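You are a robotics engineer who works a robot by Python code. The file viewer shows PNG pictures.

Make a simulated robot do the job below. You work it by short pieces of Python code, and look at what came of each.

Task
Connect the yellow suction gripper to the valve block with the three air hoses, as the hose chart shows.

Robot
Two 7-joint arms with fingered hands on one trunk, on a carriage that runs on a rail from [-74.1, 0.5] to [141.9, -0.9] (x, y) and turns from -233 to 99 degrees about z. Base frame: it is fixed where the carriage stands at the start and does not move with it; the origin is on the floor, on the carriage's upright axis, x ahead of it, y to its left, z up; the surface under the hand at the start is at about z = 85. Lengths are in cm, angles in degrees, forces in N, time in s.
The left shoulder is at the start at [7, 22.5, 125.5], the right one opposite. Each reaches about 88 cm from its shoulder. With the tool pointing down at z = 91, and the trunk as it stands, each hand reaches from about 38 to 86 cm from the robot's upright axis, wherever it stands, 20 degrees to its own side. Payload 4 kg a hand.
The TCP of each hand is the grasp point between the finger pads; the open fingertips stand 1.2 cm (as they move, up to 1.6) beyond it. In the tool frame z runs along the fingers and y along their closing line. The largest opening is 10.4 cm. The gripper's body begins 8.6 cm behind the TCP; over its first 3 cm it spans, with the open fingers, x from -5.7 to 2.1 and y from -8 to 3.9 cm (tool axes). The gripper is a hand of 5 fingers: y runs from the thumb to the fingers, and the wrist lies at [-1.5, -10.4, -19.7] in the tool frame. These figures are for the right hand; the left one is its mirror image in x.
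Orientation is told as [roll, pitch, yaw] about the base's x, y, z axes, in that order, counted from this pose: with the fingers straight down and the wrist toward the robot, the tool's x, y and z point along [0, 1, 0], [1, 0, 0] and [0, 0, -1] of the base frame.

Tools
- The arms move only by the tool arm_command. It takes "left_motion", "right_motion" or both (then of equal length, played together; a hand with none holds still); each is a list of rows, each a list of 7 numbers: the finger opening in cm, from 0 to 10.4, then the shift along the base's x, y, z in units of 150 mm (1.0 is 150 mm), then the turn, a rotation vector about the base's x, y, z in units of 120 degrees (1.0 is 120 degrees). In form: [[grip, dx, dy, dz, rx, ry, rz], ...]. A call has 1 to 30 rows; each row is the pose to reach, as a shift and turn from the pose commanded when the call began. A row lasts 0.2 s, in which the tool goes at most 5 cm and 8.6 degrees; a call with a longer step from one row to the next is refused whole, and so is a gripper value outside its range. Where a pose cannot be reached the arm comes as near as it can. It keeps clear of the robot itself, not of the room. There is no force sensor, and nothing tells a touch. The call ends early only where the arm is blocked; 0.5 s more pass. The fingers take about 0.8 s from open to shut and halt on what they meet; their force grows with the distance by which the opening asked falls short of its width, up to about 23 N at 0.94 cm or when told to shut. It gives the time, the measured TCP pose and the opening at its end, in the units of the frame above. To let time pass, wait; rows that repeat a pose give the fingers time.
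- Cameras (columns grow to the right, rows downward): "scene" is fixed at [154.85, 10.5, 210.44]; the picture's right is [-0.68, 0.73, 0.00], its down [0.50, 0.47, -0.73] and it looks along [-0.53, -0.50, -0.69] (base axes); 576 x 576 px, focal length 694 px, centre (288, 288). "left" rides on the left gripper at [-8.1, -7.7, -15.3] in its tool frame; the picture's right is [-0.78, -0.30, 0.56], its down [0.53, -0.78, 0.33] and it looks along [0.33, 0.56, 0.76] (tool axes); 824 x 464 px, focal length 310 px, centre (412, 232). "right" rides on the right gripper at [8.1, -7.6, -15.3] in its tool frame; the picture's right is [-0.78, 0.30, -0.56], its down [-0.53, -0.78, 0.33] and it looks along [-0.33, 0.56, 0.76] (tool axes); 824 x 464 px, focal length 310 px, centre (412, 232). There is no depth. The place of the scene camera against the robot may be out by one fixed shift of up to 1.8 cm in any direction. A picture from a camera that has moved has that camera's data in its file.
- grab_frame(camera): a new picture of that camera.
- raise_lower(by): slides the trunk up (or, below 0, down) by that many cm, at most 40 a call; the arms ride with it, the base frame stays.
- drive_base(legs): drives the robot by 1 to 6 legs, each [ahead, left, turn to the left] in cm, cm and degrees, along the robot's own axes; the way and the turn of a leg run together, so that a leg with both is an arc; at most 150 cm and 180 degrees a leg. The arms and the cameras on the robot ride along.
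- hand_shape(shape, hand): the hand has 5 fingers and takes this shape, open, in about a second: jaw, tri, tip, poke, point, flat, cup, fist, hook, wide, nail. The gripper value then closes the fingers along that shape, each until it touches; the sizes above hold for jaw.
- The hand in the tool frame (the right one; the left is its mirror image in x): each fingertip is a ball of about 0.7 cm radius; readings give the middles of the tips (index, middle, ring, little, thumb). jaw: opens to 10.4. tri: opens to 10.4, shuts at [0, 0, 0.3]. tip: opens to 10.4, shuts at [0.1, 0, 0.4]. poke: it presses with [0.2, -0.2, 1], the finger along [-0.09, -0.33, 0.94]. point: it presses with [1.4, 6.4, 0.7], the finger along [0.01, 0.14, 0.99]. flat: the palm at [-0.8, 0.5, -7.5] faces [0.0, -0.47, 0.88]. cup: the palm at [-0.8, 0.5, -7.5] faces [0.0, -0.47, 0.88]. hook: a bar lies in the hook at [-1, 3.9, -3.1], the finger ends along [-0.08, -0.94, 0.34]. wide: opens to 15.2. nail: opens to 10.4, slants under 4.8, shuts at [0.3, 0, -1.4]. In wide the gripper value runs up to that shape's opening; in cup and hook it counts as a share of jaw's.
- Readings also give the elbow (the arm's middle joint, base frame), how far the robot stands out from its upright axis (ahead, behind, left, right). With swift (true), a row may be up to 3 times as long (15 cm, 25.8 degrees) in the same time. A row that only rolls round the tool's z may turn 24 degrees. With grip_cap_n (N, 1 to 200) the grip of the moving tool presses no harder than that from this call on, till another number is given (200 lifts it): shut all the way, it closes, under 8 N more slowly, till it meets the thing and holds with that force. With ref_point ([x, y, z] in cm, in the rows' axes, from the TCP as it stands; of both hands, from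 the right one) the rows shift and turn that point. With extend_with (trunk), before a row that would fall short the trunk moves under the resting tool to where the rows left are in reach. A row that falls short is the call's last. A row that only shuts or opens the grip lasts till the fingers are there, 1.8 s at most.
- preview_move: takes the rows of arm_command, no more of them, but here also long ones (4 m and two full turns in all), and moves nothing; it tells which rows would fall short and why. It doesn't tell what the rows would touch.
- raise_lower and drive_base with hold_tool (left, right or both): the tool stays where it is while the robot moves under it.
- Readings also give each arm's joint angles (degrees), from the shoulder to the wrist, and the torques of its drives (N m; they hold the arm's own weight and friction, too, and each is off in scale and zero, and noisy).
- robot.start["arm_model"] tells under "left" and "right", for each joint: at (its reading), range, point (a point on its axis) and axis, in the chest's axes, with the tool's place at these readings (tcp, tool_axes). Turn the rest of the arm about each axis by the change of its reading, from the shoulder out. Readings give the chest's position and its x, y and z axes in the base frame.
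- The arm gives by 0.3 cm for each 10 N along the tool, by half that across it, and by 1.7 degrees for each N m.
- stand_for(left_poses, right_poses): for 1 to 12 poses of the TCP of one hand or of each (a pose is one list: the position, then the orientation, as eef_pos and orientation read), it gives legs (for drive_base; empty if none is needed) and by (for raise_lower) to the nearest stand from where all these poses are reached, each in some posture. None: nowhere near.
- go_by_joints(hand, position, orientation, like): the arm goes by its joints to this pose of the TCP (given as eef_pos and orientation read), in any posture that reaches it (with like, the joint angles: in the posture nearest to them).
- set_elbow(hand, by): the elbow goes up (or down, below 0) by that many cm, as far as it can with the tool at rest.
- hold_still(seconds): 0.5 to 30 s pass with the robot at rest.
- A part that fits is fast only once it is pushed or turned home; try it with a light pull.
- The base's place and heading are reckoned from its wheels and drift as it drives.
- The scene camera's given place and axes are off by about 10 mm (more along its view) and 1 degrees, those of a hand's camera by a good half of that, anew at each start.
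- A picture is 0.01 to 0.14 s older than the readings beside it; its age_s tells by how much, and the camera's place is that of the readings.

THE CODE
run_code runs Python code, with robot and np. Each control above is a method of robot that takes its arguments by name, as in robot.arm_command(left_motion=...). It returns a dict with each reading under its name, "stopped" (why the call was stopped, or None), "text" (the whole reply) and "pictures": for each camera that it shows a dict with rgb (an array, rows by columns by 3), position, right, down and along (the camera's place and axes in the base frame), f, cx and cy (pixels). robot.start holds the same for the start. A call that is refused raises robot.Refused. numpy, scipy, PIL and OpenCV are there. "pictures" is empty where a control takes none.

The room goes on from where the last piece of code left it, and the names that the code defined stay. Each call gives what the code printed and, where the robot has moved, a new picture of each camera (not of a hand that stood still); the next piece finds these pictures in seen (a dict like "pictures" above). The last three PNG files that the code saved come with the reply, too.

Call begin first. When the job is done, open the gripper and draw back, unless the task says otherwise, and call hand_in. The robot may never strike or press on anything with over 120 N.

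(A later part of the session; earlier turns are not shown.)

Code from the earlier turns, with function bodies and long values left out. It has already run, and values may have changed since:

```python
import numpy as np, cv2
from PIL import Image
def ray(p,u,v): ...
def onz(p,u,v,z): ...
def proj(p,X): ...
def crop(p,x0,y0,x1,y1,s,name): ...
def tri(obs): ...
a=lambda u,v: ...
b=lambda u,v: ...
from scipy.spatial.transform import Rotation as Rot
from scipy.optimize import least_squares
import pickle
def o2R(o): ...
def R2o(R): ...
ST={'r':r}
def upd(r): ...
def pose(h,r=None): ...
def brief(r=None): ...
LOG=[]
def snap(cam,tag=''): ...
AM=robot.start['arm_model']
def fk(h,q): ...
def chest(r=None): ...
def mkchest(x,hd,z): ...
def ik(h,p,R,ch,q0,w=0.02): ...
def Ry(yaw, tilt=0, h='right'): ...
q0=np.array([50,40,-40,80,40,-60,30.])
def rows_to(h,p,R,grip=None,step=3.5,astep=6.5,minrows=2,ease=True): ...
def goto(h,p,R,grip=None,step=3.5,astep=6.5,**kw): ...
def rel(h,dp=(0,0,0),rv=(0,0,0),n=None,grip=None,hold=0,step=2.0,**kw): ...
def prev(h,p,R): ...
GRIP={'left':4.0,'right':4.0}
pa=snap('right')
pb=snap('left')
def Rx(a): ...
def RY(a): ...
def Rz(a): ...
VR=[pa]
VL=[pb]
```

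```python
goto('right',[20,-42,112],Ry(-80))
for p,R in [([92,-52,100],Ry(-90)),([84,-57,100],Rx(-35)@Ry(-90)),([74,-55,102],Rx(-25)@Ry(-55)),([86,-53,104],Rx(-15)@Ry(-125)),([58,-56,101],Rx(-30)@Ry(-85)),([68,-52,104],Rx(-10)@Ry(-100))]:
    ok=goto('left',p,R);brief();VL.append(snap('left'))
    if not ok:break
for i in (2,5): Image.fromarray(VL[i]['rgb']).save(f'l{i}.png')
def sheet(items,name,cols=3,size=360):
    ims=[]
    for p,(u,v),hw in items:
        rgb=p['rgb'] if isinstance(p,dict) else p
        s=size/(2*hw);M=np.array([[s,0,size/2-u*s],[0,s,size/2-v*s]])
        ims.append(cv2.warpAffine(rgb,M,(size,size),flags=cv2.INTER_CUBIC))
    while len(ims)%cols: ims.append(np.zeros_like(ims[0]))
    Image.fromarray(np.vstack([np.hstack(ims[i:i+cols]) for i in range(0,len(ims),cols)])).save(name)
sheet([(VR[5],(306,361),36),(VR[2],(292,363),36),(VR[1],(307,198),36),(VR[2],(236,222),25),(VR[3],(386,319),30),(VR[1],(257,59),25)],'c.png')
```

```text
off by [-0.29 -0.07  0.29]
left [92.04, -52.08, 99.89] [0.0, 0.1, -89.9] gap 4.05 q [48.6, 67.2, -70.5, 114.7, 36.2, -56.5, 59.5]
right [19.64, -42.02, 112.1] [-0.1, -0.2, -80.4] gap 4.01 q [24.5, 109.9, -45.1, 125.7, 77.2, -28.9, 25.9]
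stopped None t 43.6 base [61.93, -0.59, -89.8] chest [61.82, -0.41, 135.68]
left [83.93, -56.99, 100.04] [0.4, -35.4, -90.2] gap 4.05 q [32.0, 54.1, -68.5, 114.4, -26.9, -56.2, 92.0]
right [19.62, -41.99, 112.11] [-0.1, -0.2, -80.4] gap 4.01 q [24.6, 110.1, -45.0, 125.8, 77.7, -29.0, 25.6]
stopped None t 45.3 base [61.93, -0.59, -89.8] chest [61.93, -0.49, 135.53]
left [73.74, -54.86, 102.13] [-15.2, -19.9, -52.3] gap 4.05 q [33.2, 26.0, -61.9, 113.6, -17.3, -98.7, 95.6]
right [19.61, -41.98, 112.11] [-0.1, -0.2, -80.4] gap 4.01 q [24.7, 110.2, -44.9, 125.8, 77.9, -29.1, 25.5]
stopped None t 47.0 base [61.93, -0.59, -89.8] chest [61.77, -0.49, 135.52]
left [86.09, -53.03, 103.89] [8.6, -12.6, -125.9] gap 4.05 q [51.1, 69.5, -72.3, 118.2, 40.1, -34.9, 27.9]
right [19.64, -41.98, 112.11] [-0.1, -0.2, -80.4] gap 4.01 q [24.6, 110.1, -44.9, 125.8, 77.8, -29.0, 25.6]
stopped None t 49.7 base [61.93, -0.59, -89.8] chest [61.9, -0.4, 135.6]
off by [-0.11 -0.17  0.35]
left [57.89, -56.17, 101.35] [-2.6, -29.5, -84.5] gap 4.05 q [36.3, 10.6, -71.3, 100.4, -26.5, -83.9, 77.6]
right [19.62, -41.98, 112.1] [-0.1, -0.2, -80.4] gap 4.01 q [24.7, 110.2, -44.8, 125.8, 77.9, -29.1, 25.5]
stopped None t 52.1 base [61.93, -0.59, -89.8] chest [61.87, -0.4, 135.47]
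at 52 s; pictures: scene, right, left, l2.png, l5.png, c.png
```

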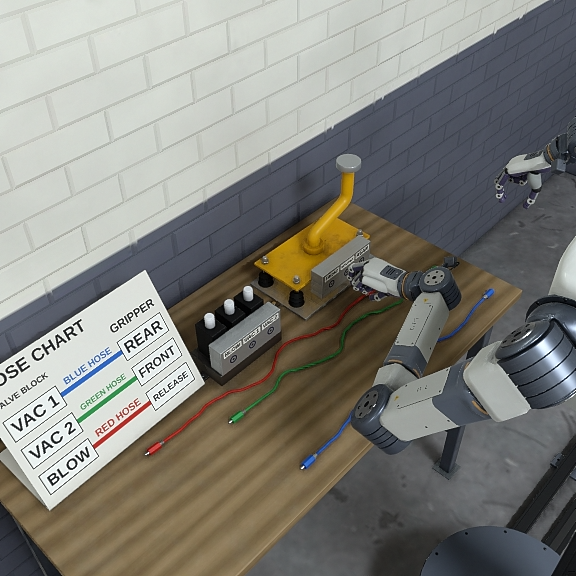

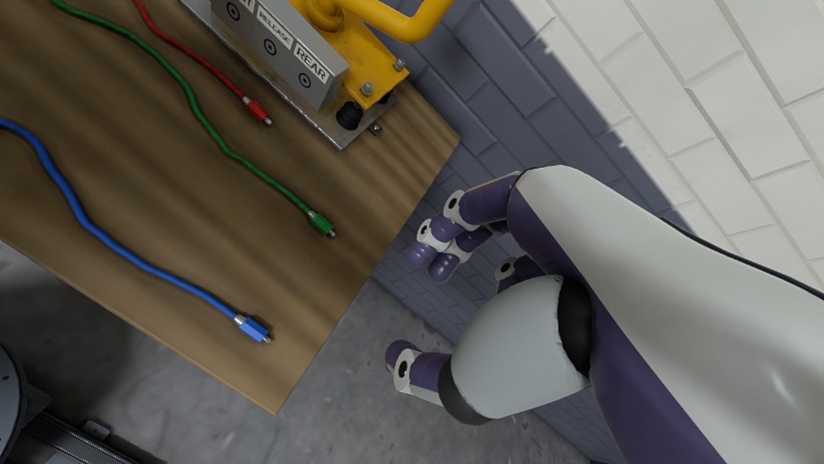

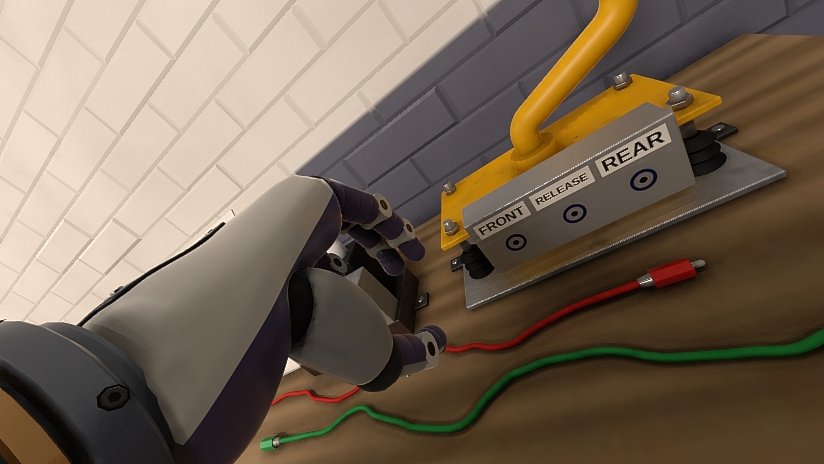

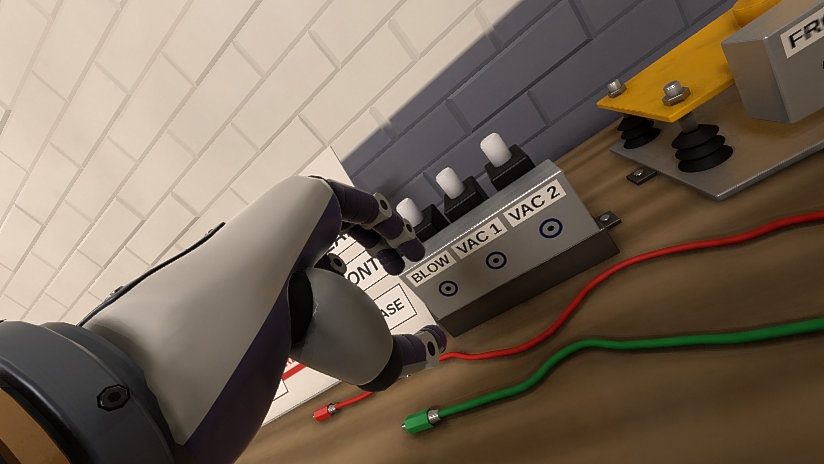

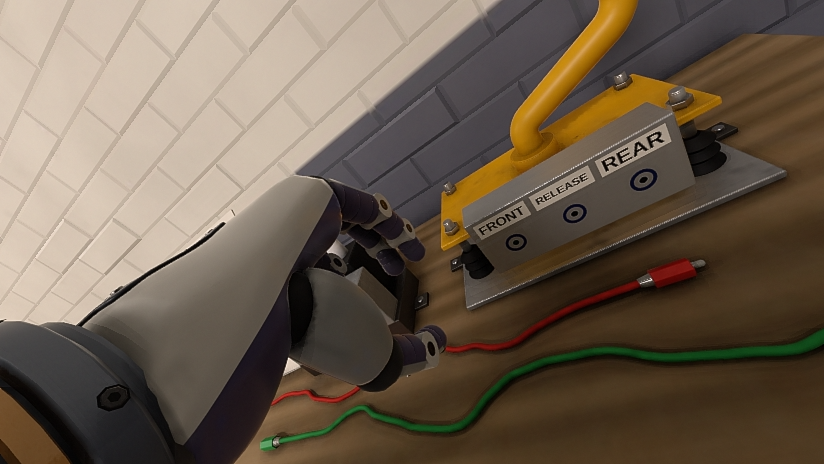

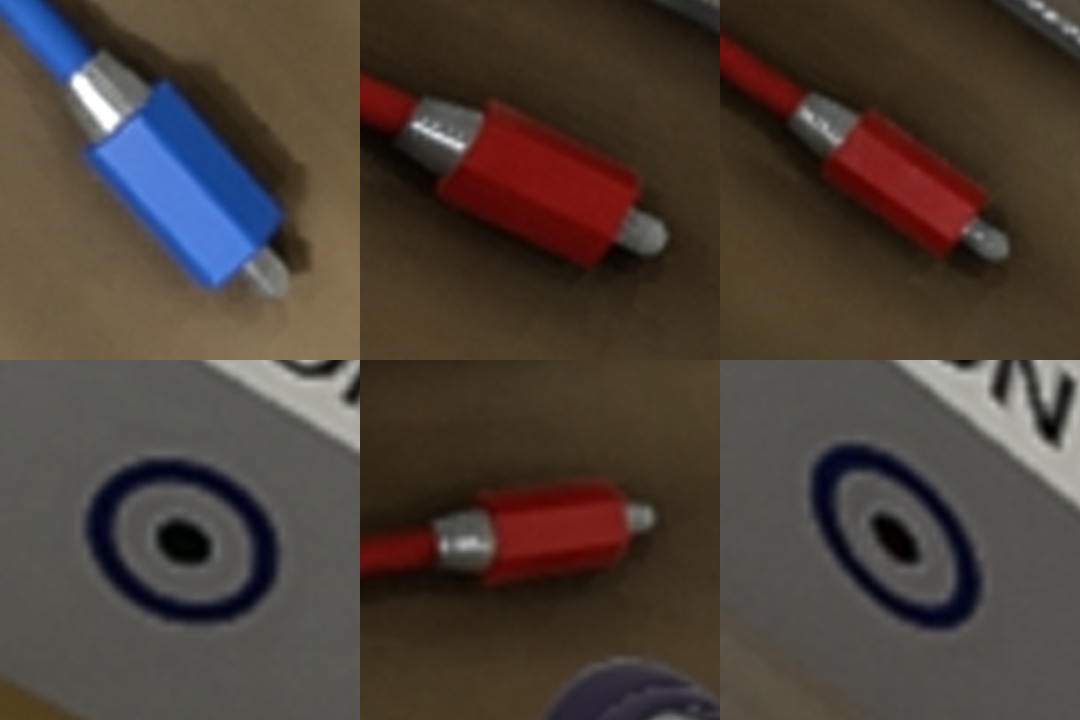

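```python
from scipy import ndimage as ndi
print(tri([(VR[2],(236,222)),(VR[1],(257,59)),(VR[3],(299,252))]))
print(tri([(VR[2],(358,291)),(VR[1],(372,147)),(VR[5],(408,52))]))
print(tri([(VL[0],(506,176)),(VL[2],(448,289))]),tri([(VL[0],(579,126)),(VL[2],(551,228))]))
def camtool(p):
    h=p['cam'];t,R=pose(h,p['st'])
    return R.T@(np.array(p['position'])-t),R.T@np.array([p['right'],p['down'],p['along']]).T
for p in VR+VL: 
    a,b=camtool(p);print(p['cam'],a.round(2),b[:,2].round(4),b[:,0].round(4))
```

```text
(array([ 53.87, -68.92,  91.24]), [array([ 0. , -2.2]), array([-0.8,  4.3]), array([-0.1, -1.9])])
(array([ 41.4 , -68.49,  91.93]), [array([ 1.6, -5.4]), array([-0.5,  2.7]), array([-1.7,  1.9])])
(array([ 87.17, -68.95,  91.69]), [array([-0.1,  0.5]), array([ 0.3, -0.7])]) (array([ 75.29, -69.19,  91.56]), [array([-0.3,  0.4]), array([ 0.4, -0.6])])
right [  8.18  -7.64 -15.3 ] [-0.34  0.55  0.76] [-0.77  0.3  -0.56]
right [  8.23  -7.67 -15.15] [-0.33  0.56  0.76] [-0.78  0.3  -0.56]
right [  8.23  -7.4  -15.3 ] [-0.34  0.56  0.76] [-0.78  0.3  -0.56]
right [  8.28  -7.7  -15.26] [-0.33  0.55  0.76] [-0.78  0.3  -0.56]
right [  8.07  -7.47 -15.12] [-0.33  0.56  0.76] [-0.77  0.3  -0.56]
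right [  8.1   -7.87 -15.18] [-0.34  0.56  0.76] [-0.78  0.3  -0.56]
left [ -8.07  -7.7  -15.17] [0.34 0.55 0.76] [-0.78 -0.29  0.56]
left [ -8.11  -7.7  -15.32] [0.33 0.55 0.76] [-0.78 -0.29  0.56]
left [ -8.05  -7.62 -15.46] [0.33 0.56 0.76] [-0.78 -0.3   0.56]
left [ -8.21  -7.72 -15.19] [0.34 0.56 0.76] [-0.77 -0.3   0.56]
left [ -8.11  -7.66 -15.38] [0.33 0.55 0.76] [-0.78 -0.3   0.56]
left [ -8.03  -7.73 -15.32] [0.34 0.56 0.76] [-0.78 -0.29  0.56]
at 52 s; pictures: none, as the robot has not moved
```

```python
def settle(s=0.8): return upd(robot.hold_still(seconds=s))
def look(h,tag='',s=0.8):
    settle(s);return snap(h,tag)
def go(h,p,R,**kw):
    goto_quiet(h,p,R,**kw);settle(0.6)
    p1,R1=pose(h);e=np.linalg.norm(p1-p);a=np.degrees(Rot.from_matrix(R1@R.T).magnitude())
    if e>0.3 or a>1: print('off by',(p1-p).round(2),round(a,2))
    return e<0.6 and a<2
def goto_quiet(h,p,R,grip=None,step=3.5,astep=6.5,**kw):
    if grip is not None: GRIP[h]=grip
    for it in range(4):
        rows=rows_to(h,p,R,None,step,astep);last=len(rows)<=30
        r=upd(robot.arm_command(**{h+'_motion':[[float(x) for x in w] for w in rows[:30]]},**kw))
        if r['stopped']: print('STOPPED',r['stopped']);return False
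        if last:return True
        settle(0.5)
VL=[];VR=[]
for p,R in [([58,-56,101],Rx(-30)@Ry(-85)),([56,-58,100],Ry(-90)),([52,-56,102],Rx(-20)@Ry(-55)),([68,-52,104],Rx(-10)@Ry(-100)),([70,-54,104],Rx(-25)@Ry(-130)),([74,-48,112],Rx(-30)@Ry(-70)),([84,-57,100],Rx(-35)@Ry(-90)),([80,-56,102],Rx(-20)@Ry(-55)),([90,-58,100],Ry(-90)),([96,-53,104],Rx(-15)@Ry(-125)),([95,-45,114],Ry(-90))]:
    ok=go('left',p,R);VL.append(look('left',s=0.5))
    if not ok:break
brief()
go('left',[108,-42,116],Ry(-95))
for p,R in [([36,-54,100],Ry(-90)),([42,-58,100],Rx(-35)@Ry(-90)),([52,-56,102],Rx(-25)@Ry(-125)),([34,-56,104],Rx(-15)@Ry(-55)),([52,-48,112],Rx(-25)@Ry(-70)),([62,-54,104],Rx(-30)@Ry(-85)),([72,-58,100],Rx(-30)@Ry(-95)),([72,-57,100],Ry(-90)),([70,-55,104],Rx(-20)@Ry(-120)),([60,-50,106],Rx(-20)@Ry(-110))]:
    ok=go('right',p,R);VR.append(look('right',s=0.5))
    if not ok:break
brief()
for p in VR+VL: 
    a,b=camtool(p);print(p['cam'],a.round(2),b[:,2].round(4),b[:,0].round(4))
def contact(V,name,cols=3,w=412):
    ims=[cv2.resize(p['rgb'],(w,int(w*464/824)),interpolation=cv2.INTER_AREA) for p in V]
    while len(ims)%cols: ims.append(np.zeros_like(ims[0]))
    Image.fromarray(np.vstack([np.hstack(ims[i:i+cols]) for i in range(0,len(ims),cols)])).save(name)
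contact(VL,'vl.png');contact(VR,'vr.png')
```

```text
off by [ 0.12  0.14 -0.24] 0.3
off by [-0.17 -0.21  0.15] 0.13
off by [-0.03  0.23  0.31] 0.5
off by [ 0.34 -0.06 -0.24] 0.22
left [95.34, -45.06, 113.75] [0.0, -0.2, -90.1] gap 4.05 q [56.6, 86.8, -60.3, 133.1, 57.5, -63.7, 52.8]
right [19.64, -42.02, 112.08] [-0.1, -0.2, -80.4] gap 4.01 q [24.6, 110.0, -45.0, 125.8, 77.6, -29.0, 25.7]
stopped None t 83.8 base [61.93, -0.59, -89.8] chest [61.93, -0.57, 135.66]
off by [-0.37 -0.11  0.12] 0.17
off by [-0.35  0.07 -0.02] 0.31
off by [ 0.26 -0.22  0.07] 0.55
off by [-0.25 -0.19 -0.24] 0.27
left [107.73, -42.2, 116.19] [0.1, -0.1, -95.1] gap 4.05 q [59.8, 106.1, -65.2, 121.9, 84.5, -46.2, 16.5]
right [59.77, -50.19, 105.76] [7.1, -18.6, -111.4] gap 4.01 q [48.4, 17.9, -78.1, 117.4, -5.6, -110.5, 93.9]
stopped None t 115.5 base [61.93, -0.59, -89.8] chest [61.86, -0.38, 135.54]
right [  8.22  -7.62 -15.45] [-0.33  0.56  0.76] [-0.78  0.3  -0.56]
right [  8.17  -7.75 -15.2 ] [-0.34  0.55  0.76] [-0.78  0.29 -0.56]
right [  8.03  -7.86 -15.27] [-0.34  0.56  0.76] [-0.77  0.3  -0.56]
right [  8.13  -7.64 -15.32] [-0.34  0.56  0.76] [-0.78  0.3  -0.56]
right [  8.24  -7.65 -15.31] [-0.33  0.55  0.76] [-0.78  0.3  -0.55]
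right [  8.25  -7.82 -15.33] [-0.34  0.55  0.76] [-0.77  0.3  -0.56]
right [  8.2   -7.82 -15.26] [-0.34  0.56  0.76] [-0.77  0.3  -0.56]
right [  8.32  -7.66 -15.2 ] [-0.33  0.56  0.76] [-0.78  0.3  -0.56]
right [  8.33  -7.73 -15.24] [-0.34  0.56  0.76] [-0.77  0.3  -0.56]
right [  8.37  -7.78 -15.31] [-0.33  0.56  0.76] [-0.78  0.3  -0.56]
left [ -8.03  -7.84 -15.36] [0.33 0.56 0.76] [-0.78 -0.3   0.56]
left [ -8.26  -7.71 -15.45] [0.33 0.56 0.76] [-0.77 -0.3   0.56]
left [ -8.03  -7.71 -15.25] [0.33 0.56 0.76] [-0.78 -0.3   0.56]
left [ -8.11  -7.71 -15.24] [0.33 0.56 0.76] [-0.78 -0.3   0.56]
left [ -8.26  -7.68 -15.23] [0.33 0.56 0.76] [-0.78 -0.29  0.56]
left [ -8.07  -7.66 -15.21] [0.34 0.56 0.76] [-0.78 -0.29  0.56]
left [ -8.08  -7.63 -15.35] [0.33 0.55 0.76] [-0.78 -0.3   0.56]
left [ -8.25  -7.71 -15.2 ] [0.33 0.56 0.76] [-0.77 -0.3   0.56]
left [ -8.13  -7.86 -15.21] [0.33 0.56 0.76] [-0.78 -0.3   0.56]
left [ -8.11  -7.81 -15.17] [0.34 0.56 0.76] [-0.78 -0.29  0.56]
left [ -8.19  -7.76 -15.32] [0.33 0.55 0.76] [-0.77 -0.3   0.56]
at 116 s; pictures: scene, right, left, vl.png, vr.png
```

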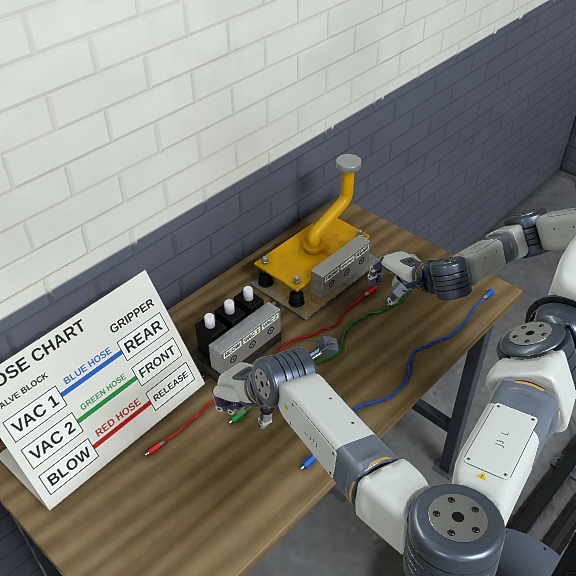

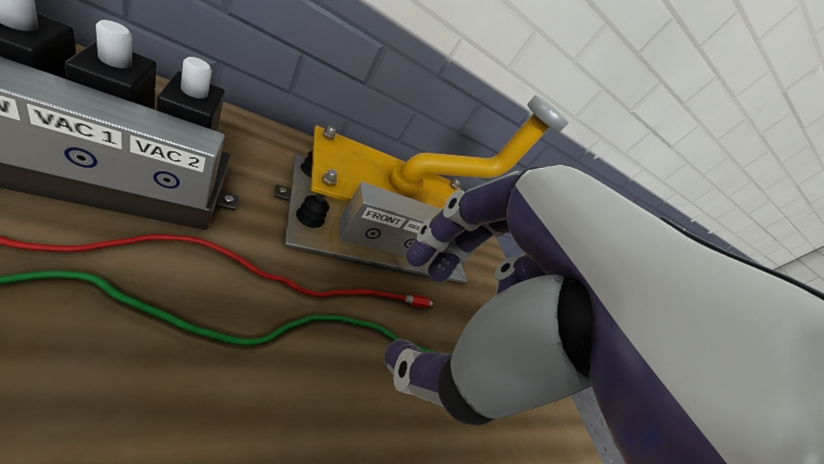

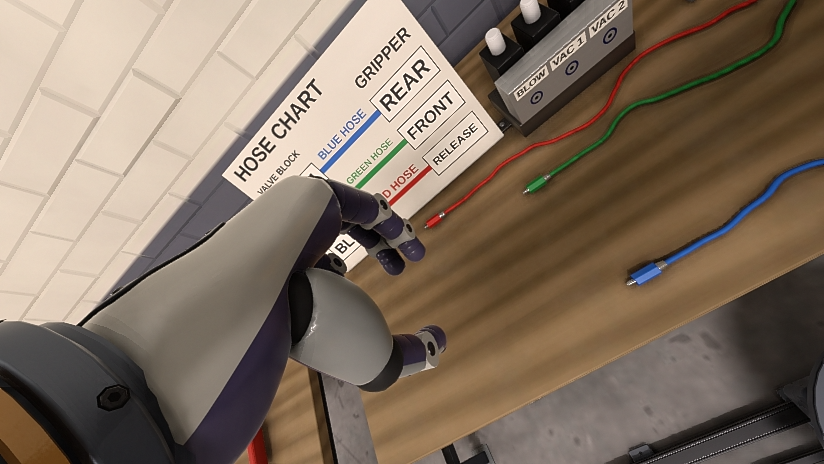

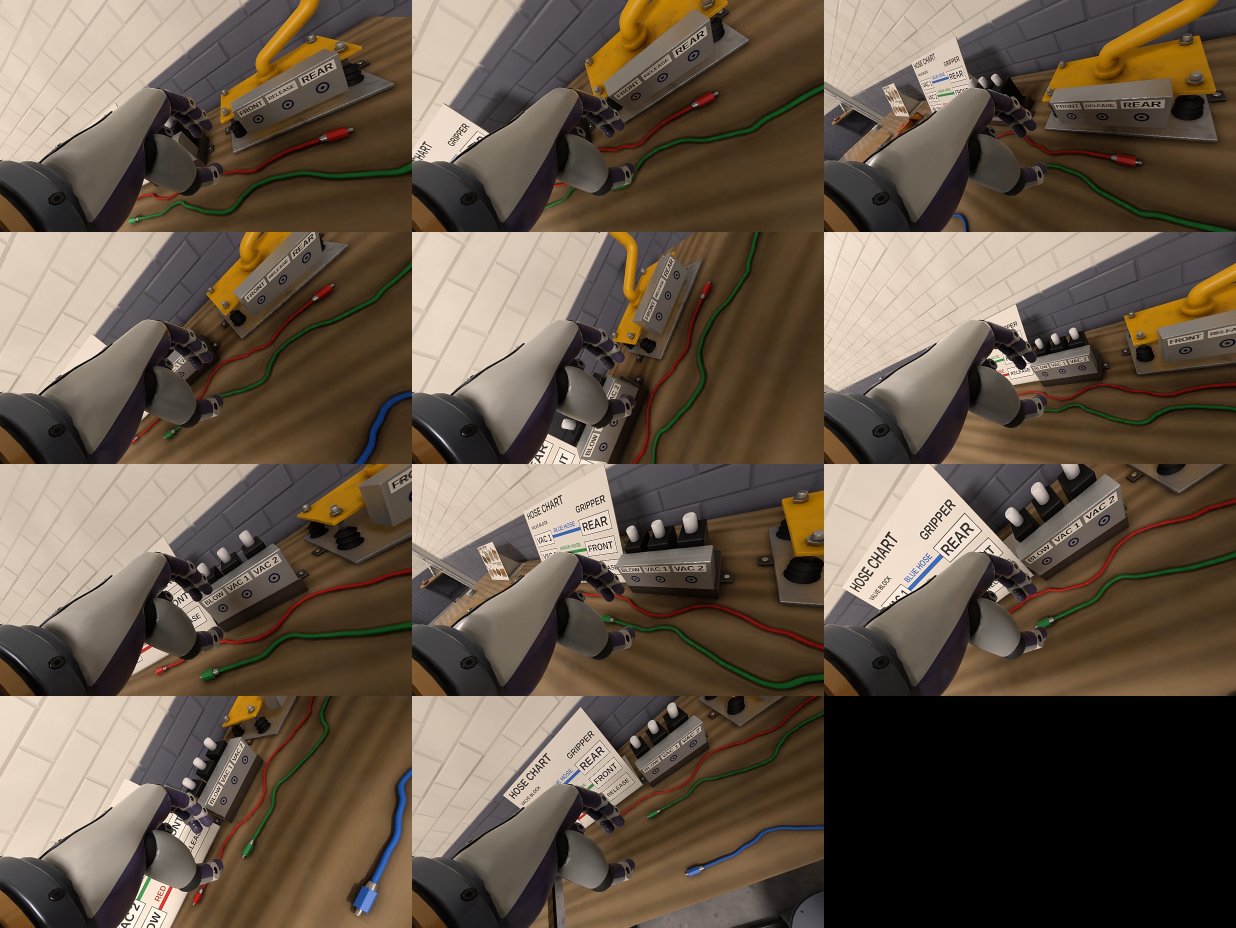

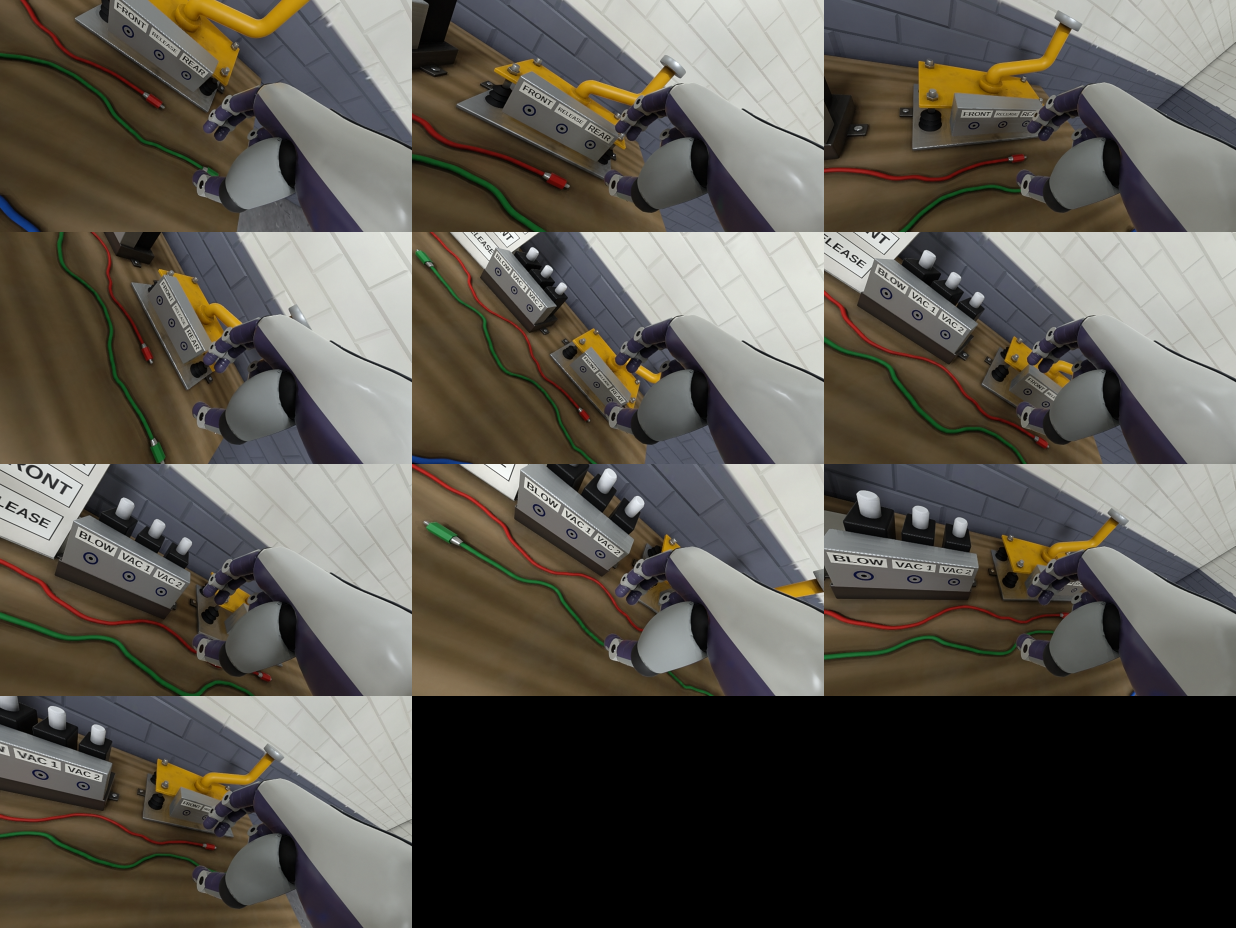

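```python
PORT={'REAR':[41.6,-68.9,91.4],'RELEASE':[47.7,-68.9,91.4],'FRONT':[53.8,-68.9,91.4],'VAC2':[75.3,-69.1,91.5],'VAC1':[81.2,-69.1,91.5],'BLOW':[87.2,-69,91.5]}
PORT={k:np.array(v) for k,v in PORT.items()}
def projN(p,X):
    d=np.asarray(X,float)-np.array(p['position']);z=d@np.array(p['along'])
    return np.stack([p['cx']+p['f']*(d@np.array(p['right']))/z,p['cy']+p['f']*(d@np.array(p['down']))/z],-1)
def warp(p,c,ex,ey,hw,hh,res):
    a=np.arange(-hw,hw+res/2,res);b=np.arange(-hh,hh+res/2,res)
    X=np.array(c)+a[None,:,None]*np.array(ex)+b[:,None,None]*np.array(ey)
    uv=projN(p,X).astype(np.float32)
    return cv2.remap(p['rgb'],uv[...,0],uv[...,1],cv2.INTER_CUBIC)
res=0.04
aa=np.arange(-1.28,1.29,res);rr=np.hypot(*np.meshgrid(aa,aa))
TEM=ndi.gaussian_filter(1-(((rr>0.75)&(rr<1.0))|(rr<0.31)).astype(np.float32),1.8)
def findport(p,c,hw=3.0):
    uv=proj(p,c)
    if (np.array(c)-p['position'])@p['along']<5 or not(10<uv[0]<814 and 10<uv[1]<454): return None
    w=warp(p,c,[-1,0,0],[0,0,-1],hw,hw,res);g=w[...,:2].mean(2).astype(np.float32)
    m=cv2.matchTemplate(g,TEM,cv2.TM_CCOEFF_NORMED);j,i=np.unravel_index(m.argmax(),m.shape)
    if not(0<i<m.shape[1]-1 and 0<j<m.shape[0]-1):return None
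    di=(m[j,i-1]-m[j,i+1])/(2*(m[j,i-1]-2*m[j,i]+m[j,i+1]));dj=(m[j-1,i]-m[j+1,i])/(2*(m[j-1,i]-2*m[j,i]+m[j+1,i]))
    off=(np.array([i+di,j+dj])+(TEM.shape[0]-1)/2)*res-hw
    X=np.array(c)+np.array([-off[0],0,-off[1]])
    return proj(p,X),m.max(),X
def eefavg(p):
    h=p['cam'];t,R=pose(h,p['st']);return t,R
NOM={}
for h,V in(('right',VR),('left',VL)):
    ct=[camtool(p) for p in LOG if p['cam']==h]
    NOM[h]=(np.mean([c[0] for c in ct],0),Rot.from_matrix([c[1] for c in ct]).mean().as_matrix());print(NOM[h])
def toolest(p):
    h=p['cam'];t,R=pose(h,p['st']);tc,Rc=NOM[h]
    R2=np.array([p['right'],p['down'],p['along']]).T@Rc.T;R2=Rot.from_matrix(R2).as_matrix();t2=np.array(p['position'])-R2@tc
    c,C=chest(p['st']);t3,R3,_=fk(h,p['st'][h+'_joint angles']);t3=c+C@t3;R3=C@R3
    return (t,R),(t2,R2),(t3,R3)
for p in VR+VL:
    e=toolest(p);print(p['cam'],(e[1][0]-e[0][0]).round(2),(e[2][0]-e[0][0]).round(2),Rot.from_matrix(e[1][1]@e[0][1].T).as_rotvec(degrees=True).round(2),Rot.from_matrix(e[2][1]@e[0][1].T).as_rotvec(degrees=True).round(2))
OBS=[]
for i,p in enumerate(VR+VL):
    s=''
    for k,c in PORT.items():
        f=findport(p,c)
        if f and f[1]>0.7: OBS.append((i,k,f[0]));s+=f' {k}:{f[1]:.2f}{(f[2]-c)[[0,2]].round(1)}'
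    print(i,s)
```

```text
(array([  8.19,  -7.69, -15.27]), array([[-0.78, -0.53, -0.33],
       [ 0.3 , -0.78,  0.56],
       [-0.56,  0.33,  0.76]]))
(array([ -8.12,  -7.72, -15.28]), array([[-0.78,  0.53,  0.33],
       [-0.3 , -0.78,  0.56],
       [ 0.56,  0.33,  0.76]]))
right [ 0.05 -0.1   0.19] [ 0.04 -0.25  0.19] [-0.09 -0.06  0.06] [-0.13 -0.08 -0.06]
right [-0.04  0.04 -0.11] [-0.03 -0.06  0.01] [ 0.02 -0.11 -0.13] [-0.07 -0.06 -0.14]
right [-0.06  0.21 -0.08] [-0.04  0.15 -0.1 ] [0.01 0.11 0.01] [-0.01  0.1  -0.04]
right [-0.04 -0.06  0.08] [-0.15 -0.01 -0.03] [-0.04  0.06 -0.04] [ 0.07 -0.03 -0.07]
right [ 0.1   0.02 -0.  ] [-0.01 -0.04 -0.06] [ 0.13 -0.14  0.08] [ 0.04 -0.07  0.11]
right [-0.    0.18 -0.02] [-0.16  0.09  0.14] [ 0.07  0.12 -0.13] [ 0.01  0.04 -0.24]
right [-0.02  0.11 -0.05] [-0.07  0.09  0.01] [-0.02  0.13 -0.04] [ 0.04  0.1  -0.06]
right [ 0.14 -0.07 -0.06] [ 0.16 -0.03 -0.1 ] [-0.13 -0.02  0.02] [-0.09  0.02  0.06]
right [ 0.1  -0.05  0.02] [ 0.14 -0.07 -0.06] [-0.06  0.14 -0.03] [0.05 0.1  0.04]
right [0.18 0.02 0.05] [0.15 0.1  0.  ] [-0.07  0.04 -0.02] [0.05 0.15 0.03]
left [0.09 0.15 0.01] [ 0.03  0.02 -0.04] [-0.04 -0.    0.  ] [ 0.04 -0.04 -0.08]
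left [-0.13 -0.05  0.19] [-0.12 -0.16  0.09] [-0.1  -0.08 -0.11] [-0.13 -0.06 -0.09]
left [ 0.09  0.03 -0.03] [ 0.01  0.2  -0.05] [ 0.   -0.08 -0.03] [-0.01 -0.01 -0.03]
left [-0.01 -0.02 -0.05] [-0.03  0.05 -0.06] [ 0.03  0.06 -0.02] [-0.03 -0.   -0.04]
left [-0.14  0.02 -0.06] [-0.01 -0.08 -0.11] [-0.05  0.12  0.03] [0.06 0.07 0.17]
left [ 0.07 -0.06 -0.05] [ 0.04 -0.14  0.07] [-0.01  0.04  0.07] [-0.13 -0.02  0.14]
left [ 0.01 -0.03  0.08] [ 0.01 -0.03 -0.08] [ 0.09  0.03 -0.08] [0.12 0.   0.04]
left [-0.07 -0.1  -0.03] [-0.07 -0.19 -0.05] [ 0.04 -0.12 -0.04] [ 0.03 -0.14  0.02]
left [-0.03  0.12 -0.08] [0.27 0.16 0.03] [-0.03  0.04 -0.09] [-0.06  0.06 -0.03]
left [ 0.08  0.04 -0.13] [ 0.14 -0.16 -0.11] [-0.02  0.05  0.1 ] [-0.06  0.01  0.04]
left [-0.09  0.06  0.01] [-0.07 -0.18  0.09] [ 0.17 -0.02 -0.19] [ 0.08  0.04 -0.02]
0  REAR:0.84[-0.1  0.6] RELEASE:0.85[0.  0.5] FRONT:0.85[0.2 0.5]
1  REAR:0.74[-0.8 -0.7] RELEASE:0.76[-0.4 -0.7] FRONT:0.78[-0.2 -0.7]
2  RELEASE:0.76[-0.4 -0.6] FRONT:0.77[-0.1 -0.6]
3  REAR:0.87[-0.7  0.3] RELEASE:0.89[-0.6  0.2] FRONT:0.88[-0.5  0.2]
4  REAR:0.73[-1.4 -0.4] RELEASE:0.85[-1.2 -0.4] FRONT:0.86[-1.  -0.4] VAC2:0.88[ 0.3 -0.7] VAC1:0.88[ 0.6 -0.7] BLOW:0.91[ 0.7 -0.7]
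5  RELEASE:0.78[-1.6 -0.5] FRONT:0.80[-1.3 -0.5] VAC2:0.81[ 0.4 -0.8] VAC1:0.83[ 0.8 -0.8] BLOW:0.84[ 1.  -0.8]
6  VAC2:0.74[-0.  -0.6] VAC1:0.77[ 0.5 -0.7] BLOW:0.80[ 0.8 -0.6]
7  VAC2:0.83[0.1 0.3] VAC1:0.84[0.5 0.3] BLOW:0.85[0.7 0.4]
8  VAC2:0.78[ 0.6 -0.5] VAC1:0.78[ 1.  -0.5] BLOW:0.82[ 1.3 -0.4]
9  FRONT:0.83[-0.6 -0.2] VAC2:0.83[ 0.9 -0.5] VAC1:0.84[ 1.3 -0.4]
10  REAR:0.93[-0.3  0.1] RELEASE:0.94[-0.4  0.1] FRONT:0.96[-0.5  0.1]
11  REAR:0.94[-0.3  0.3] RELEASE:0.94[-0.4  0.3] FRONT:0.94[-0.6  0.4]
12  REAR:0.95[-0.4  0.5] RELEASE:0.96[-0.6  0.6] FRONT:0.94[-0.9  0.6]
13  REAR:0.95[-0.2  0.3] RELEASE:0.95[-0.3  0.3] FRONT:0.95[-0.5  0.3] VAC1:0.78[-0.2 -0. ]
14  REAR:0.93[-0.3  0.2] RELEASE:0.94[-0.3  0.2] FRONT:0.94[-0.4  0.2] BLOW:0.95[-0.1 -0. ]
15  RELEASE:0.74[-0.5  0.3] FRONT:0.96[-0.6  0.3] VAC2:0.96[-0.3  0.2] VAC1:0.95[-0.3  0.2] BLOW:0.96[-0.4  0.3]
16  VAC2:0.95[0. 0.] VAC1:0.94[0.1 0.1] BLOW:0.95[-0.1  0.1]
17  VAC2:0.96[-0.2  0.3] VAC1:0.94[-0.2  0.3] BLOW:0.95[-0.4  0.5]
18  VAC2:0.94[-0.1  0.1] VAC1:0.94[-0.   0.1] BLOW:0.95[-0.1  0.3]
19  VAC2:0.94[0.2 0.1] VAC1:0.96[0.3 0.1] BLOW:0.95[0.3 0.1]
20  VAC2:0.94[-0.   0.2] VAC1:0.95[0.1 0.3] BLOW:0.96[0.  0.4]
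at 116 s; pictures: none, as the robot has not moved
```

```python
def toolmean(p):
    e=toolest(p);return np.mean([x[0] for x in e],0),Rot.from_matrix([x[1] for x in e]).mean().as_matrix()
VV=VR+VL;TP=[toolmean(p) for p in VV];names=list(PORT)
def BA(OBS,free_int=False):
    n=len(VV)
    def unpack(x):
        he={'right':x[0:6],'left':x[6:12]};it={'right':x[12:16],'left':x[16:20]}
        return he,it,x[20:38].reshape(6,3),x[38:].reshape(n,6)
    def f(x):
        he,it,X,dv=unpack(x);out=[]
        cams=[]
        for i,p in enumerate(VV):
            h=p['cam'];t,R=TP[i];t=t+dv[i,:3];R=Rot.from_rotvec(dv[i,3:],degrees=True).as_matrix()@R
            tc=NOM[h][0]+he[h][:3];Rc=NOM[h][1]@Rot.from_rotvec(he[h][3:],degrees=True).as_matrix()
            cams.append((t+R@tc,R@Rc))
        for i,k,uv in OBS:
            o,Rc=cams[i];d=Rc.T@(X[names.index(k)]-o);I=it[VV[i]['cam']];xy=d[:2]/d[2];xy=xy*(1+I[1]*(xy@xy))
            out+=list((np.array([411.5+I[2],231.5+I[3]])+309.9*(1+I[0])*xy-uv)/0.25)
        out+=list((dv/np.array([.06,.06,.06,.06,.06,.06])).ravel())
        out+=list(x[:12]/1.0);out+=list(x[12:20]/(np.array([.03,.1,5,5]*2) if free_int else 1e-5))
        return np.array(out)
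    x0=np.r_[np.zeros(20),np.array([PORT[k] for k in names]).ravel(),np.zeros(6*n)]
    s=least_squares(f,x0,x_scale='jac');he,it,X,dv=unpack(s.x)
    sd=np.sqrt(np.diag(np.linalg.inv(s.jac.T@s.jac)))
    print('cost',s.cost,'px rms',np.sqrt(np.mean(s.fun[:2*len(OBS)]**2))*.25,'dv rms',np.sqrt((dv**2).mean(0)).round(3))
    print(he,sd[:12]);print({k:v.round(4).tolist() for k,v in it.items()});print(dict(zip(names,X.round(2).tolist())),sd[20:26])
    return he,it,X,dv
he,it,X,dv=BA(OBS);_=BA(OBS,True)
```

```text
cost 10.488689487959956 px rms 0.04826506318662479 dv rms [0.03 0.02 0.02 0.01 0.01 0.01]
{'right': array([-0.34,  1.12,  1.56,  0.58, -0.28,  0.57]), 'left': array([-0.08,  0.37, -0.02, -0.31, -0.24,  0.31])} [0.09 0.1  0.09 0.14 0.14 0.09 0.08 0.09 0.09 0.12 0.12 0.08]
{'right': [-0.0, -0.0, -0.0, 0.0], 'left': [-0.0, -0.0, -0.0, -0.0]}
{'REAR': [41.41, -69.3, 91.39], 'RELEASE': [47.42, -69.34, 91.39], 'FRONT': [53.42, -69.37, 91.4], 'VAC2': [75.45, -69.52, 91.4], 'VAC1': [81.46, -69.57, 91.39], 'BLOW': [87.47, -69.6, 91.4]} [0.05 0.07 0.1  0.05 0.06 0.1 ]
cost 9.357085872872647 px rms 0.04022692488695357 dv rms [0.03 0.02 0.02 0.01 0.01 0.01]
{'right': array([-0.32,  1.17,  1.68,  0.48, -0.24,  0.57]), 'left': array([-0.07,  0.46,  0.12, -0.26, -0.38,  0.31])} [0.13 0.13 0.18 0.22 0.33 0.09 0.11 0.13 0.2  0.2  0.28 0.08]
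{'right': [-0.0031, -0.0019, -0.3421, 0.5734], 'left': [-0.0049, -0.0025, -0.2722, -0.4071]}
{'REAR': [41.42, -69.27, 91.42], 'RELEASE': [47.42, -69.33, 91.4], 'FRONT': [53.43, -69.37, 91.4], 'VAC2': [75.46, -69.51, 91.41], 'VAC1': [81.47, -69.56, 91.4], 'BLOW': [87.48, -69.59, 91.41]} [0.06 0.07 0.11 0.05 0.06 0.1 ]
at 116 s; pictures: none, as the robot has not moved
```

```python
HE={h:(NOM[h][0]+he[h][:3],NOM[h][1]@Rot.from_rotvec(he[h][3:],degrees=True).as_matrix()) for h in NOM}
PORT={k:X[i].copy() for i,k in enumerate(names)}
def camat(h,t,R,rgb):
    Rc=R@HE[h][1];return dict(rgb=rgb,position=t+R@HE[h][0],right=Rc[:,0],down=Rc[:,1],along=Rc[:,2],f=309.9,cx=411.5,cy=231.5,cam=h,t=t,R=R)
def cal(p):
    t,R=toolmean(p);c=camat(p['cam'],t,R,p['rgb']);c['st']=p['st'];return c
def intool(p):
    c=camat(p['cam'],np.zeros(3),np.eye(3),p['rgb']);c['st']=p['st'];return c
CV=[]
for i,p in enumerate(VV):
    t,R=TP[i];c=camat(p['cam'],t+dv[i,:3],Rot.from_rotvec(dv[i,3:],degrees=True).as_matrix()@R,p['rgb']);c['st']=p['st'];CV.append(c)
ims=[]
for p in (VR[0],VL[0]):
    c=intool(p);s=4;im=cv2.resize(p['rgb'][220:400,350:490],None,fx=s,fy=s,interpolation=cv2.INTER_CUBIC)
    T=np.mean([q['st'][p['cam']+'_fingertips'] for q in VV if q['cam']==p['cam']],0);print(T)
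    for k in (0,1,4):
        uv=proj(c,T[k]);z=(T[k]-c['position'])@c['along']
        cv2.circle(im,(int((uv[0]-350+.5)*s),int((uv[1]-220+.5)*s)),int(0.7*310/z*s),(255,255,0),1)
    ims.append(im)
Image.fromarray(np.hstack(ims)).save('a.png')
# table height through photo-consistency of the wood grain
def gray(w): 
    g=w.astype(np.float32).mean(2);return ndi.gaussian_filter(g,1)-ndi.gaussian_filter(g,10)
for c0,pairs in(([46,-53,0],[(0,3),(0,1),(11,13)]),([84,-53,0],[(18,20),(7,20),(7,5)])):
  for a_,b_ in pairs:
    sc=[]
    zs=np.arange(84,86.6,.05)
    for z in zs:
        A=gray(warp(CV[a_],[c0[0],c0[1],z],[1,0,0],[0,1,0],3,3,.06));B=gray(warp(CV[b_],[c0[0],c0[1],z],[1,0,0],[0,1,0],3,3,.06))
        sc.append(np.corrcoef(A.ravel(),B.ravel())[0,1])
    print(c0,a_,b_,zs[np.nanargmax(sc)].round(2),round(np.nanmax(sc),2))
pickle.dump((HE,NOM,PORT),open('cal.pkl','wb'))
```

```text
[[ 0.9   2.73  0.42]
 [-0.88  2.68  0.37]
 [-2.51 -0.72 -5.48]
 [-3.62 -0.75 -6.17]
 [ 0.01 -2.86  0.36]]
[[-0.92  2.7   0.35]
 [ 0.85  2.74  0.41]
 [ 2.44 -0.8  -5.46]
 [ 3.72 -0.77 -6.17]
 [-0.01 -2.82  0.32]]
[46, -53, 0] 0 3 84.95 0.9
[46, -53, 0] 0 1 84.8 0.43
[46, -53, 0] 11 13 84.9 0.92
[84, -53, 0] 18 20 85.15 0.97
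[84, -53, 0] 7 20 85.0 0.97
[84, -53, 0] 7 5 86.55 0.03
at 116 s; pictures: a.png
```

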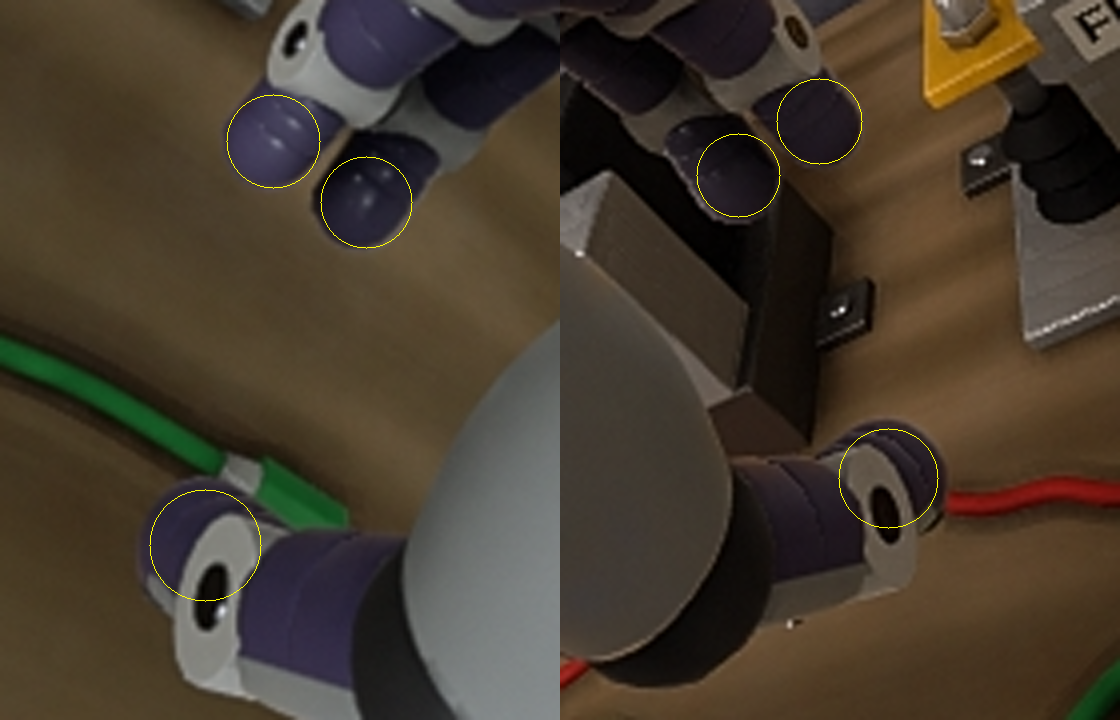

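```python
def topmap(c,x0,x1,y0,y1,z,res,grid=5):
    # picture as the robot sees it: +x to the left, -y up
    w=warp(c,[(x0+x1)/2,(y0+y1)/2,z],[-1,0,0],[0,1,0],(x1-x0)/2,(y1-y0)/2,res).copy()
    for x in np.arange(np.ceil(x0/grid)*grid,x1+.01,grid):
        u=int(round((x1-x)/res));cv2.line(w,(u,0),(u,8),(255,255,0),1);cv2.putText(w,'%g'%x,(u-8,20),0,.35,(255,255,0),1)
        for y in np.arange(np.ceil(y0/grid)*grid,y1+.01,grid): cv2.circle(w,(u,int(round((y-y0)/res))),1,(255,255,0),-1)
    for y in np.arange(np.ceil(y0/grid)*grid,y1+.01,grid):
        v=int(round((y-y0)/res));cv2.putText(w,'%g'%y,(0,v+4),0,.35,(255,255,0),1)
    return w
Image.fromarray(np.vstack([np.hstack([topmap(CV[i],40,48,-66,-60,85.75,.02,1) for i in ii]) for ii in((0,1,3),(10,11,12))])).save('a.png')
pl=cal(snap('left'));pr=cal(LOG[[i for i,p in enumerate(LOG) if p is pa][0]])
Image.fromarray(np.hstack([topmap(pl,68,122,-92,-32,85.5,.1),topmap(pr,14,68,-92,-32,85.5,.1)])).save('b.png')
```

```text
at 116 s; pictures: a.png, b.png
```

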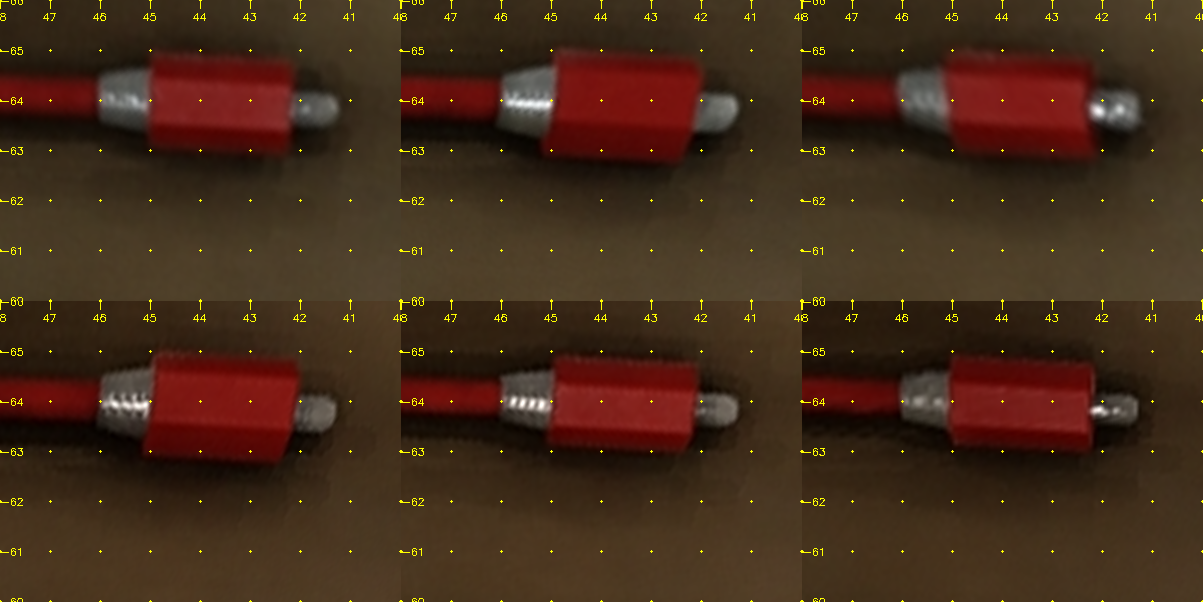

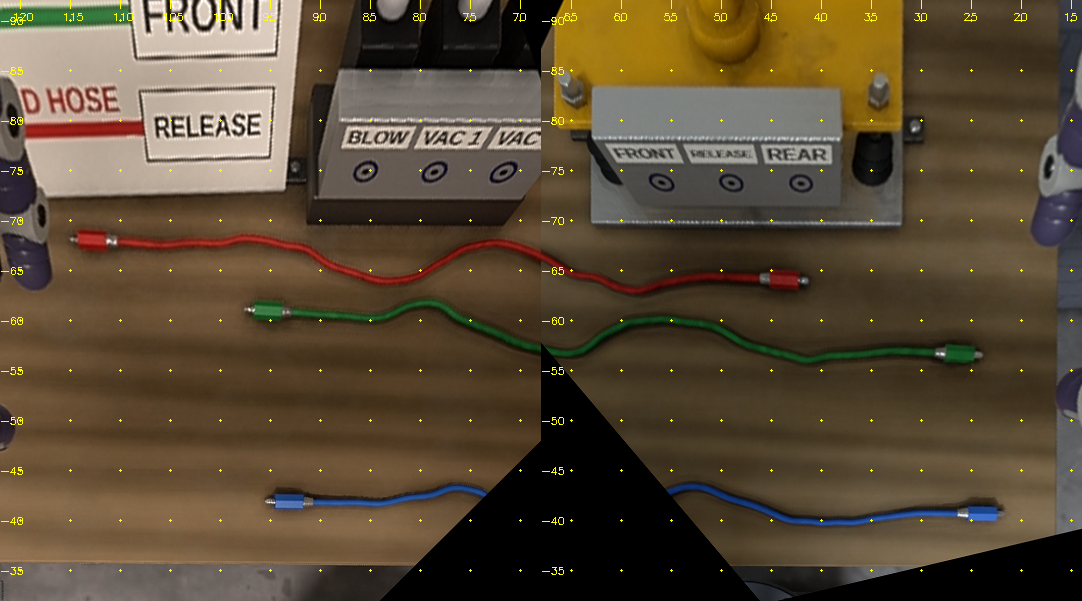

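```python
print('blocktop',tri([(CV[1],(222,160)),(CV[2],(262,191))]))
def hand_spheres(h):
    s=1 if h=='right' else -1
    L=[(0.9,2.4,.3,.8),(-.9,2.4,.3,.8),(0,-2.5,.3,.9),(1,4,-2.5,1.1),(-1,4,-2.5,1.1),(1.2,4.3,-5,1.2),(-1,4.3,-5,1.2),(0,-3.8,-2.5,1.3),(0,-4.3,-6,2.3),(-3,1.5,-4,1.8),(-4.3,1,-5,1.7),(0,2,-8,2.4),(-3.5,2,-8,2.4),(-1.7,-2,-11,4.5),(-1.5,-6,-15,4.8),(-1.5,-10.4,-19.7,6),(8.1,-7.6,-15.3,3.2),(5,-9,-17,3)]
    A=np.array(L,float);A[:,0]*=s;return A
def body(h,q,ch):
    c,C=ch;p,R,pts=fk(h,q);p=c+C@p;R=C@R;pts=[c+C@x for x in pts]
    A=hand_spheres(h);S=[np.r_[p+R@a[:3],a[3]] for a in A]
    for t in np.linspace(0,1,7): S.append(np.r_[pts[3]*(1-t)+pts[5]*t,6])
    for t in np.linspace(0,1,6): S.append(np.r_[pts[1]*(1-t)+pts[3]*t,7])
    return np.array(S)
BOX=[([16,-93,0],[135,-35,85]),([-200,-200,0],[300,-92,300]),([72,-74,85],[91,-69.4,96.3]),([71,-83,85],[92,-74,103]),([38,-74,85],[57,-69.3,96.3]),([33,-88,85],[62,-72,95.5]),([31,-85,92],[50,-77,115]),([93,-93,85],[128,-73,90]),([93,-93,85],[128,-76,97]),([93,-93,85],[128,-80,104]),([93,-93,85],[128,-84,114])]
def envclear(S,off=np.zeros(3)):
    d=np.full(len(S),99.)
    for lo,hi in BOX:
        e=np.maximum(np.maximum(np.array(lo)+off-S[:,:3],S[:,:3]-np.array(hi)-off),0);d=np.minimum(d,np.linalg.norm(e,axis=1)-S[:,3])
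    return d
def mutual(A,B): return (np.linalg.norm(A[:,None,:3]-B[None,:,:3],axis=2)-A[:,None,3]-B[None,:,3]).min()
for hd in(-90,-80):
  for bx in (98,104,110):
    ch=mkchest(bx,hd,136);print(hd,bx)
    for nm,p,yaw in(('pickG',[95,-61,86],-90),('ins',[75.5,-67,91.7],-180)):
        q,e,mg,el=ik('right',p,Ry(yaw,8),ch,q0);print('   ',nm,q.round(0),round(e,2),round(mg),el.round(0))
def find_obs(h,tgt,ch,other,qinit,side,dist=25,view=(1,.3,.45),seeds=10,seed=0):
    rg=np.array(AM[h]['range']);mid=rg.mean(1);half=(rg[:,1]-rg[:,0])/2;c,C=ch
    v=np.array([side*view[0],view[1],view[2]]);v/=np.linalg.norm(v);want=tgt+v*dist
    def info(q):
        p,R,_=fk(h,q);p=c+C@p;R=C@R;cam=camat(h,p,R,None);uv=proj(cam,tgt)
        if (tgt-cam['position'])@cam['along']<1: uv=np.array([2000,2000.])
        S=body(h,q,ch);return p,R,cam,uv,envclear(S).min(),mutual(S,other)
    def f(q):
        p,R,cam,uv,ec,mu=info(q);u=uv[0] if h=='left' else 823-uv[0]
        d=tgt-cam['position'];d/=np.linalg.norm(d);wd=ray(cam,590 if h=='left' else 233,200)[1]
        return np.r_[(cam['position']-want)*.3,(d-wd)*6,max(0,500-u)*.05,max(0,u-720)*.05,max(0,70-uv[1])*.05,max(0,uv[1]-390)*.05,max(0,4-ec)*2,max(0,5-mu)*2,((q-mid)/half)**5*2]
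    rng=np.random.default_rng(seed);out=[]
    for k in range(seeds):
        s=least_squares(f,np.clip(qinit+rng.normal(0,25,7)*(k>0),rg[:,0]+2,rg[:,1]-2),bounds=(rg[:,0],rg[:,1]),max_nfev=50)
        p,R,cam,uv,ec,mu=info(s.x);out.append((s.cost,s.x,p,R,cam['position'],uv,ec,mu))
    out.sort(key=lambda x:x[0])
    for o in out[:3]: print(round(o[0],2),o[1].round(0),o[2].round(1),R2o(o[3]).round(0),'cam',o[4].round(1),o[5].round(0),round(o[6],1),round(o[7],1))
    return out
ch=mkchest(104,-90,136);qi,*_=ik('right',[75.5,-67,91.7],Ry(-180,8),ch,q0)
O=find_obs('left',PORT['VAC2'],ch,body('right',qi,ch),np.array([50,50,-70,100,0,-40,60.]),1,seeds=6)
```

```text
blocktop (array([ 56.88, -73.35,  94.32]), [array([ 8.7, -3.9]), array([-4.4,  7.5])])
-90 98
    pickG [ 40.  17. -66.  74.  15. -55.  64.] 0.0 40 [ 67. -29. 111.]
    ins [ 46.   3. -33.  49. -12. -96. 113.] 0.0 19 [ 75. -33. 113.]
-90 104
    pickG [ 37.  24. -60.  78.  17. -53.  58.] 0.0 47 [ 70. -27. 111.]
    ins [ 42.   5. -20.  53. -21. -93. 104.] 0.0 22 [ 79. -31. 112.]
-90 110
    pickG [ 34.  30. -55.  80.  22. -50.  51.] 0.0 53 [ 72. -25. 111.]
    ins [ 42.  11. -20.  53. -16. -90. 101.] 0.0 25 [ 82. -31. 112.]
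-80 98
    pickG [ 31.  27. -55.  84.  12. -58.  66.] 0.0 50 [ 66. -31. 110.]
    ins [ 33.   3.  -4.  64. -33. -97. 100.] 0.0 18 [ 79. -32. 109.]
-80 104
    pickG [ 27.  34. -50.  87.  15. -55.  61.] 0.0 57 [ 68. -28. 111.]
    ins [ 32.   9.  -3.  67. -28. -96.  97.] 0.0 19 [ 81. -31. 108.]
-80 110
    pickG [ 24.  41. -47.  89.  20. -50.  57.] 0.0 55 [ 70. -27. 112.]
    ins [ 31.  14.   1.  67. -26. -92.  93.] 0.0 23 [ 84. -31. 109.]
0.26 [ 46.   2. -71.  55.  93. -38. 117.] [ 82.7 -56.   94.6] [ 180.   88. -175.] cam [ 98.8 -63.  101.5] [601. 187.] 3.9 4.9
0.27 [ 43.   0. -64.  55.  86. -42. 117.] [ 82.7 -56.   94.6] [-175.   88. -171.] cam [ 98.8 -63.  101.5] [601. 186.] 3.9 4.9
4.08 [ 48.  13. -80.  63.  19. -19. 110.] [ 94.9 -64.3  90.7] [-52.   6. -80.] cam [100.8 -57.5 107.2] [625. 233.] 3.6 7.1
at 116 s; pictures: none, as the robot has not moved
```

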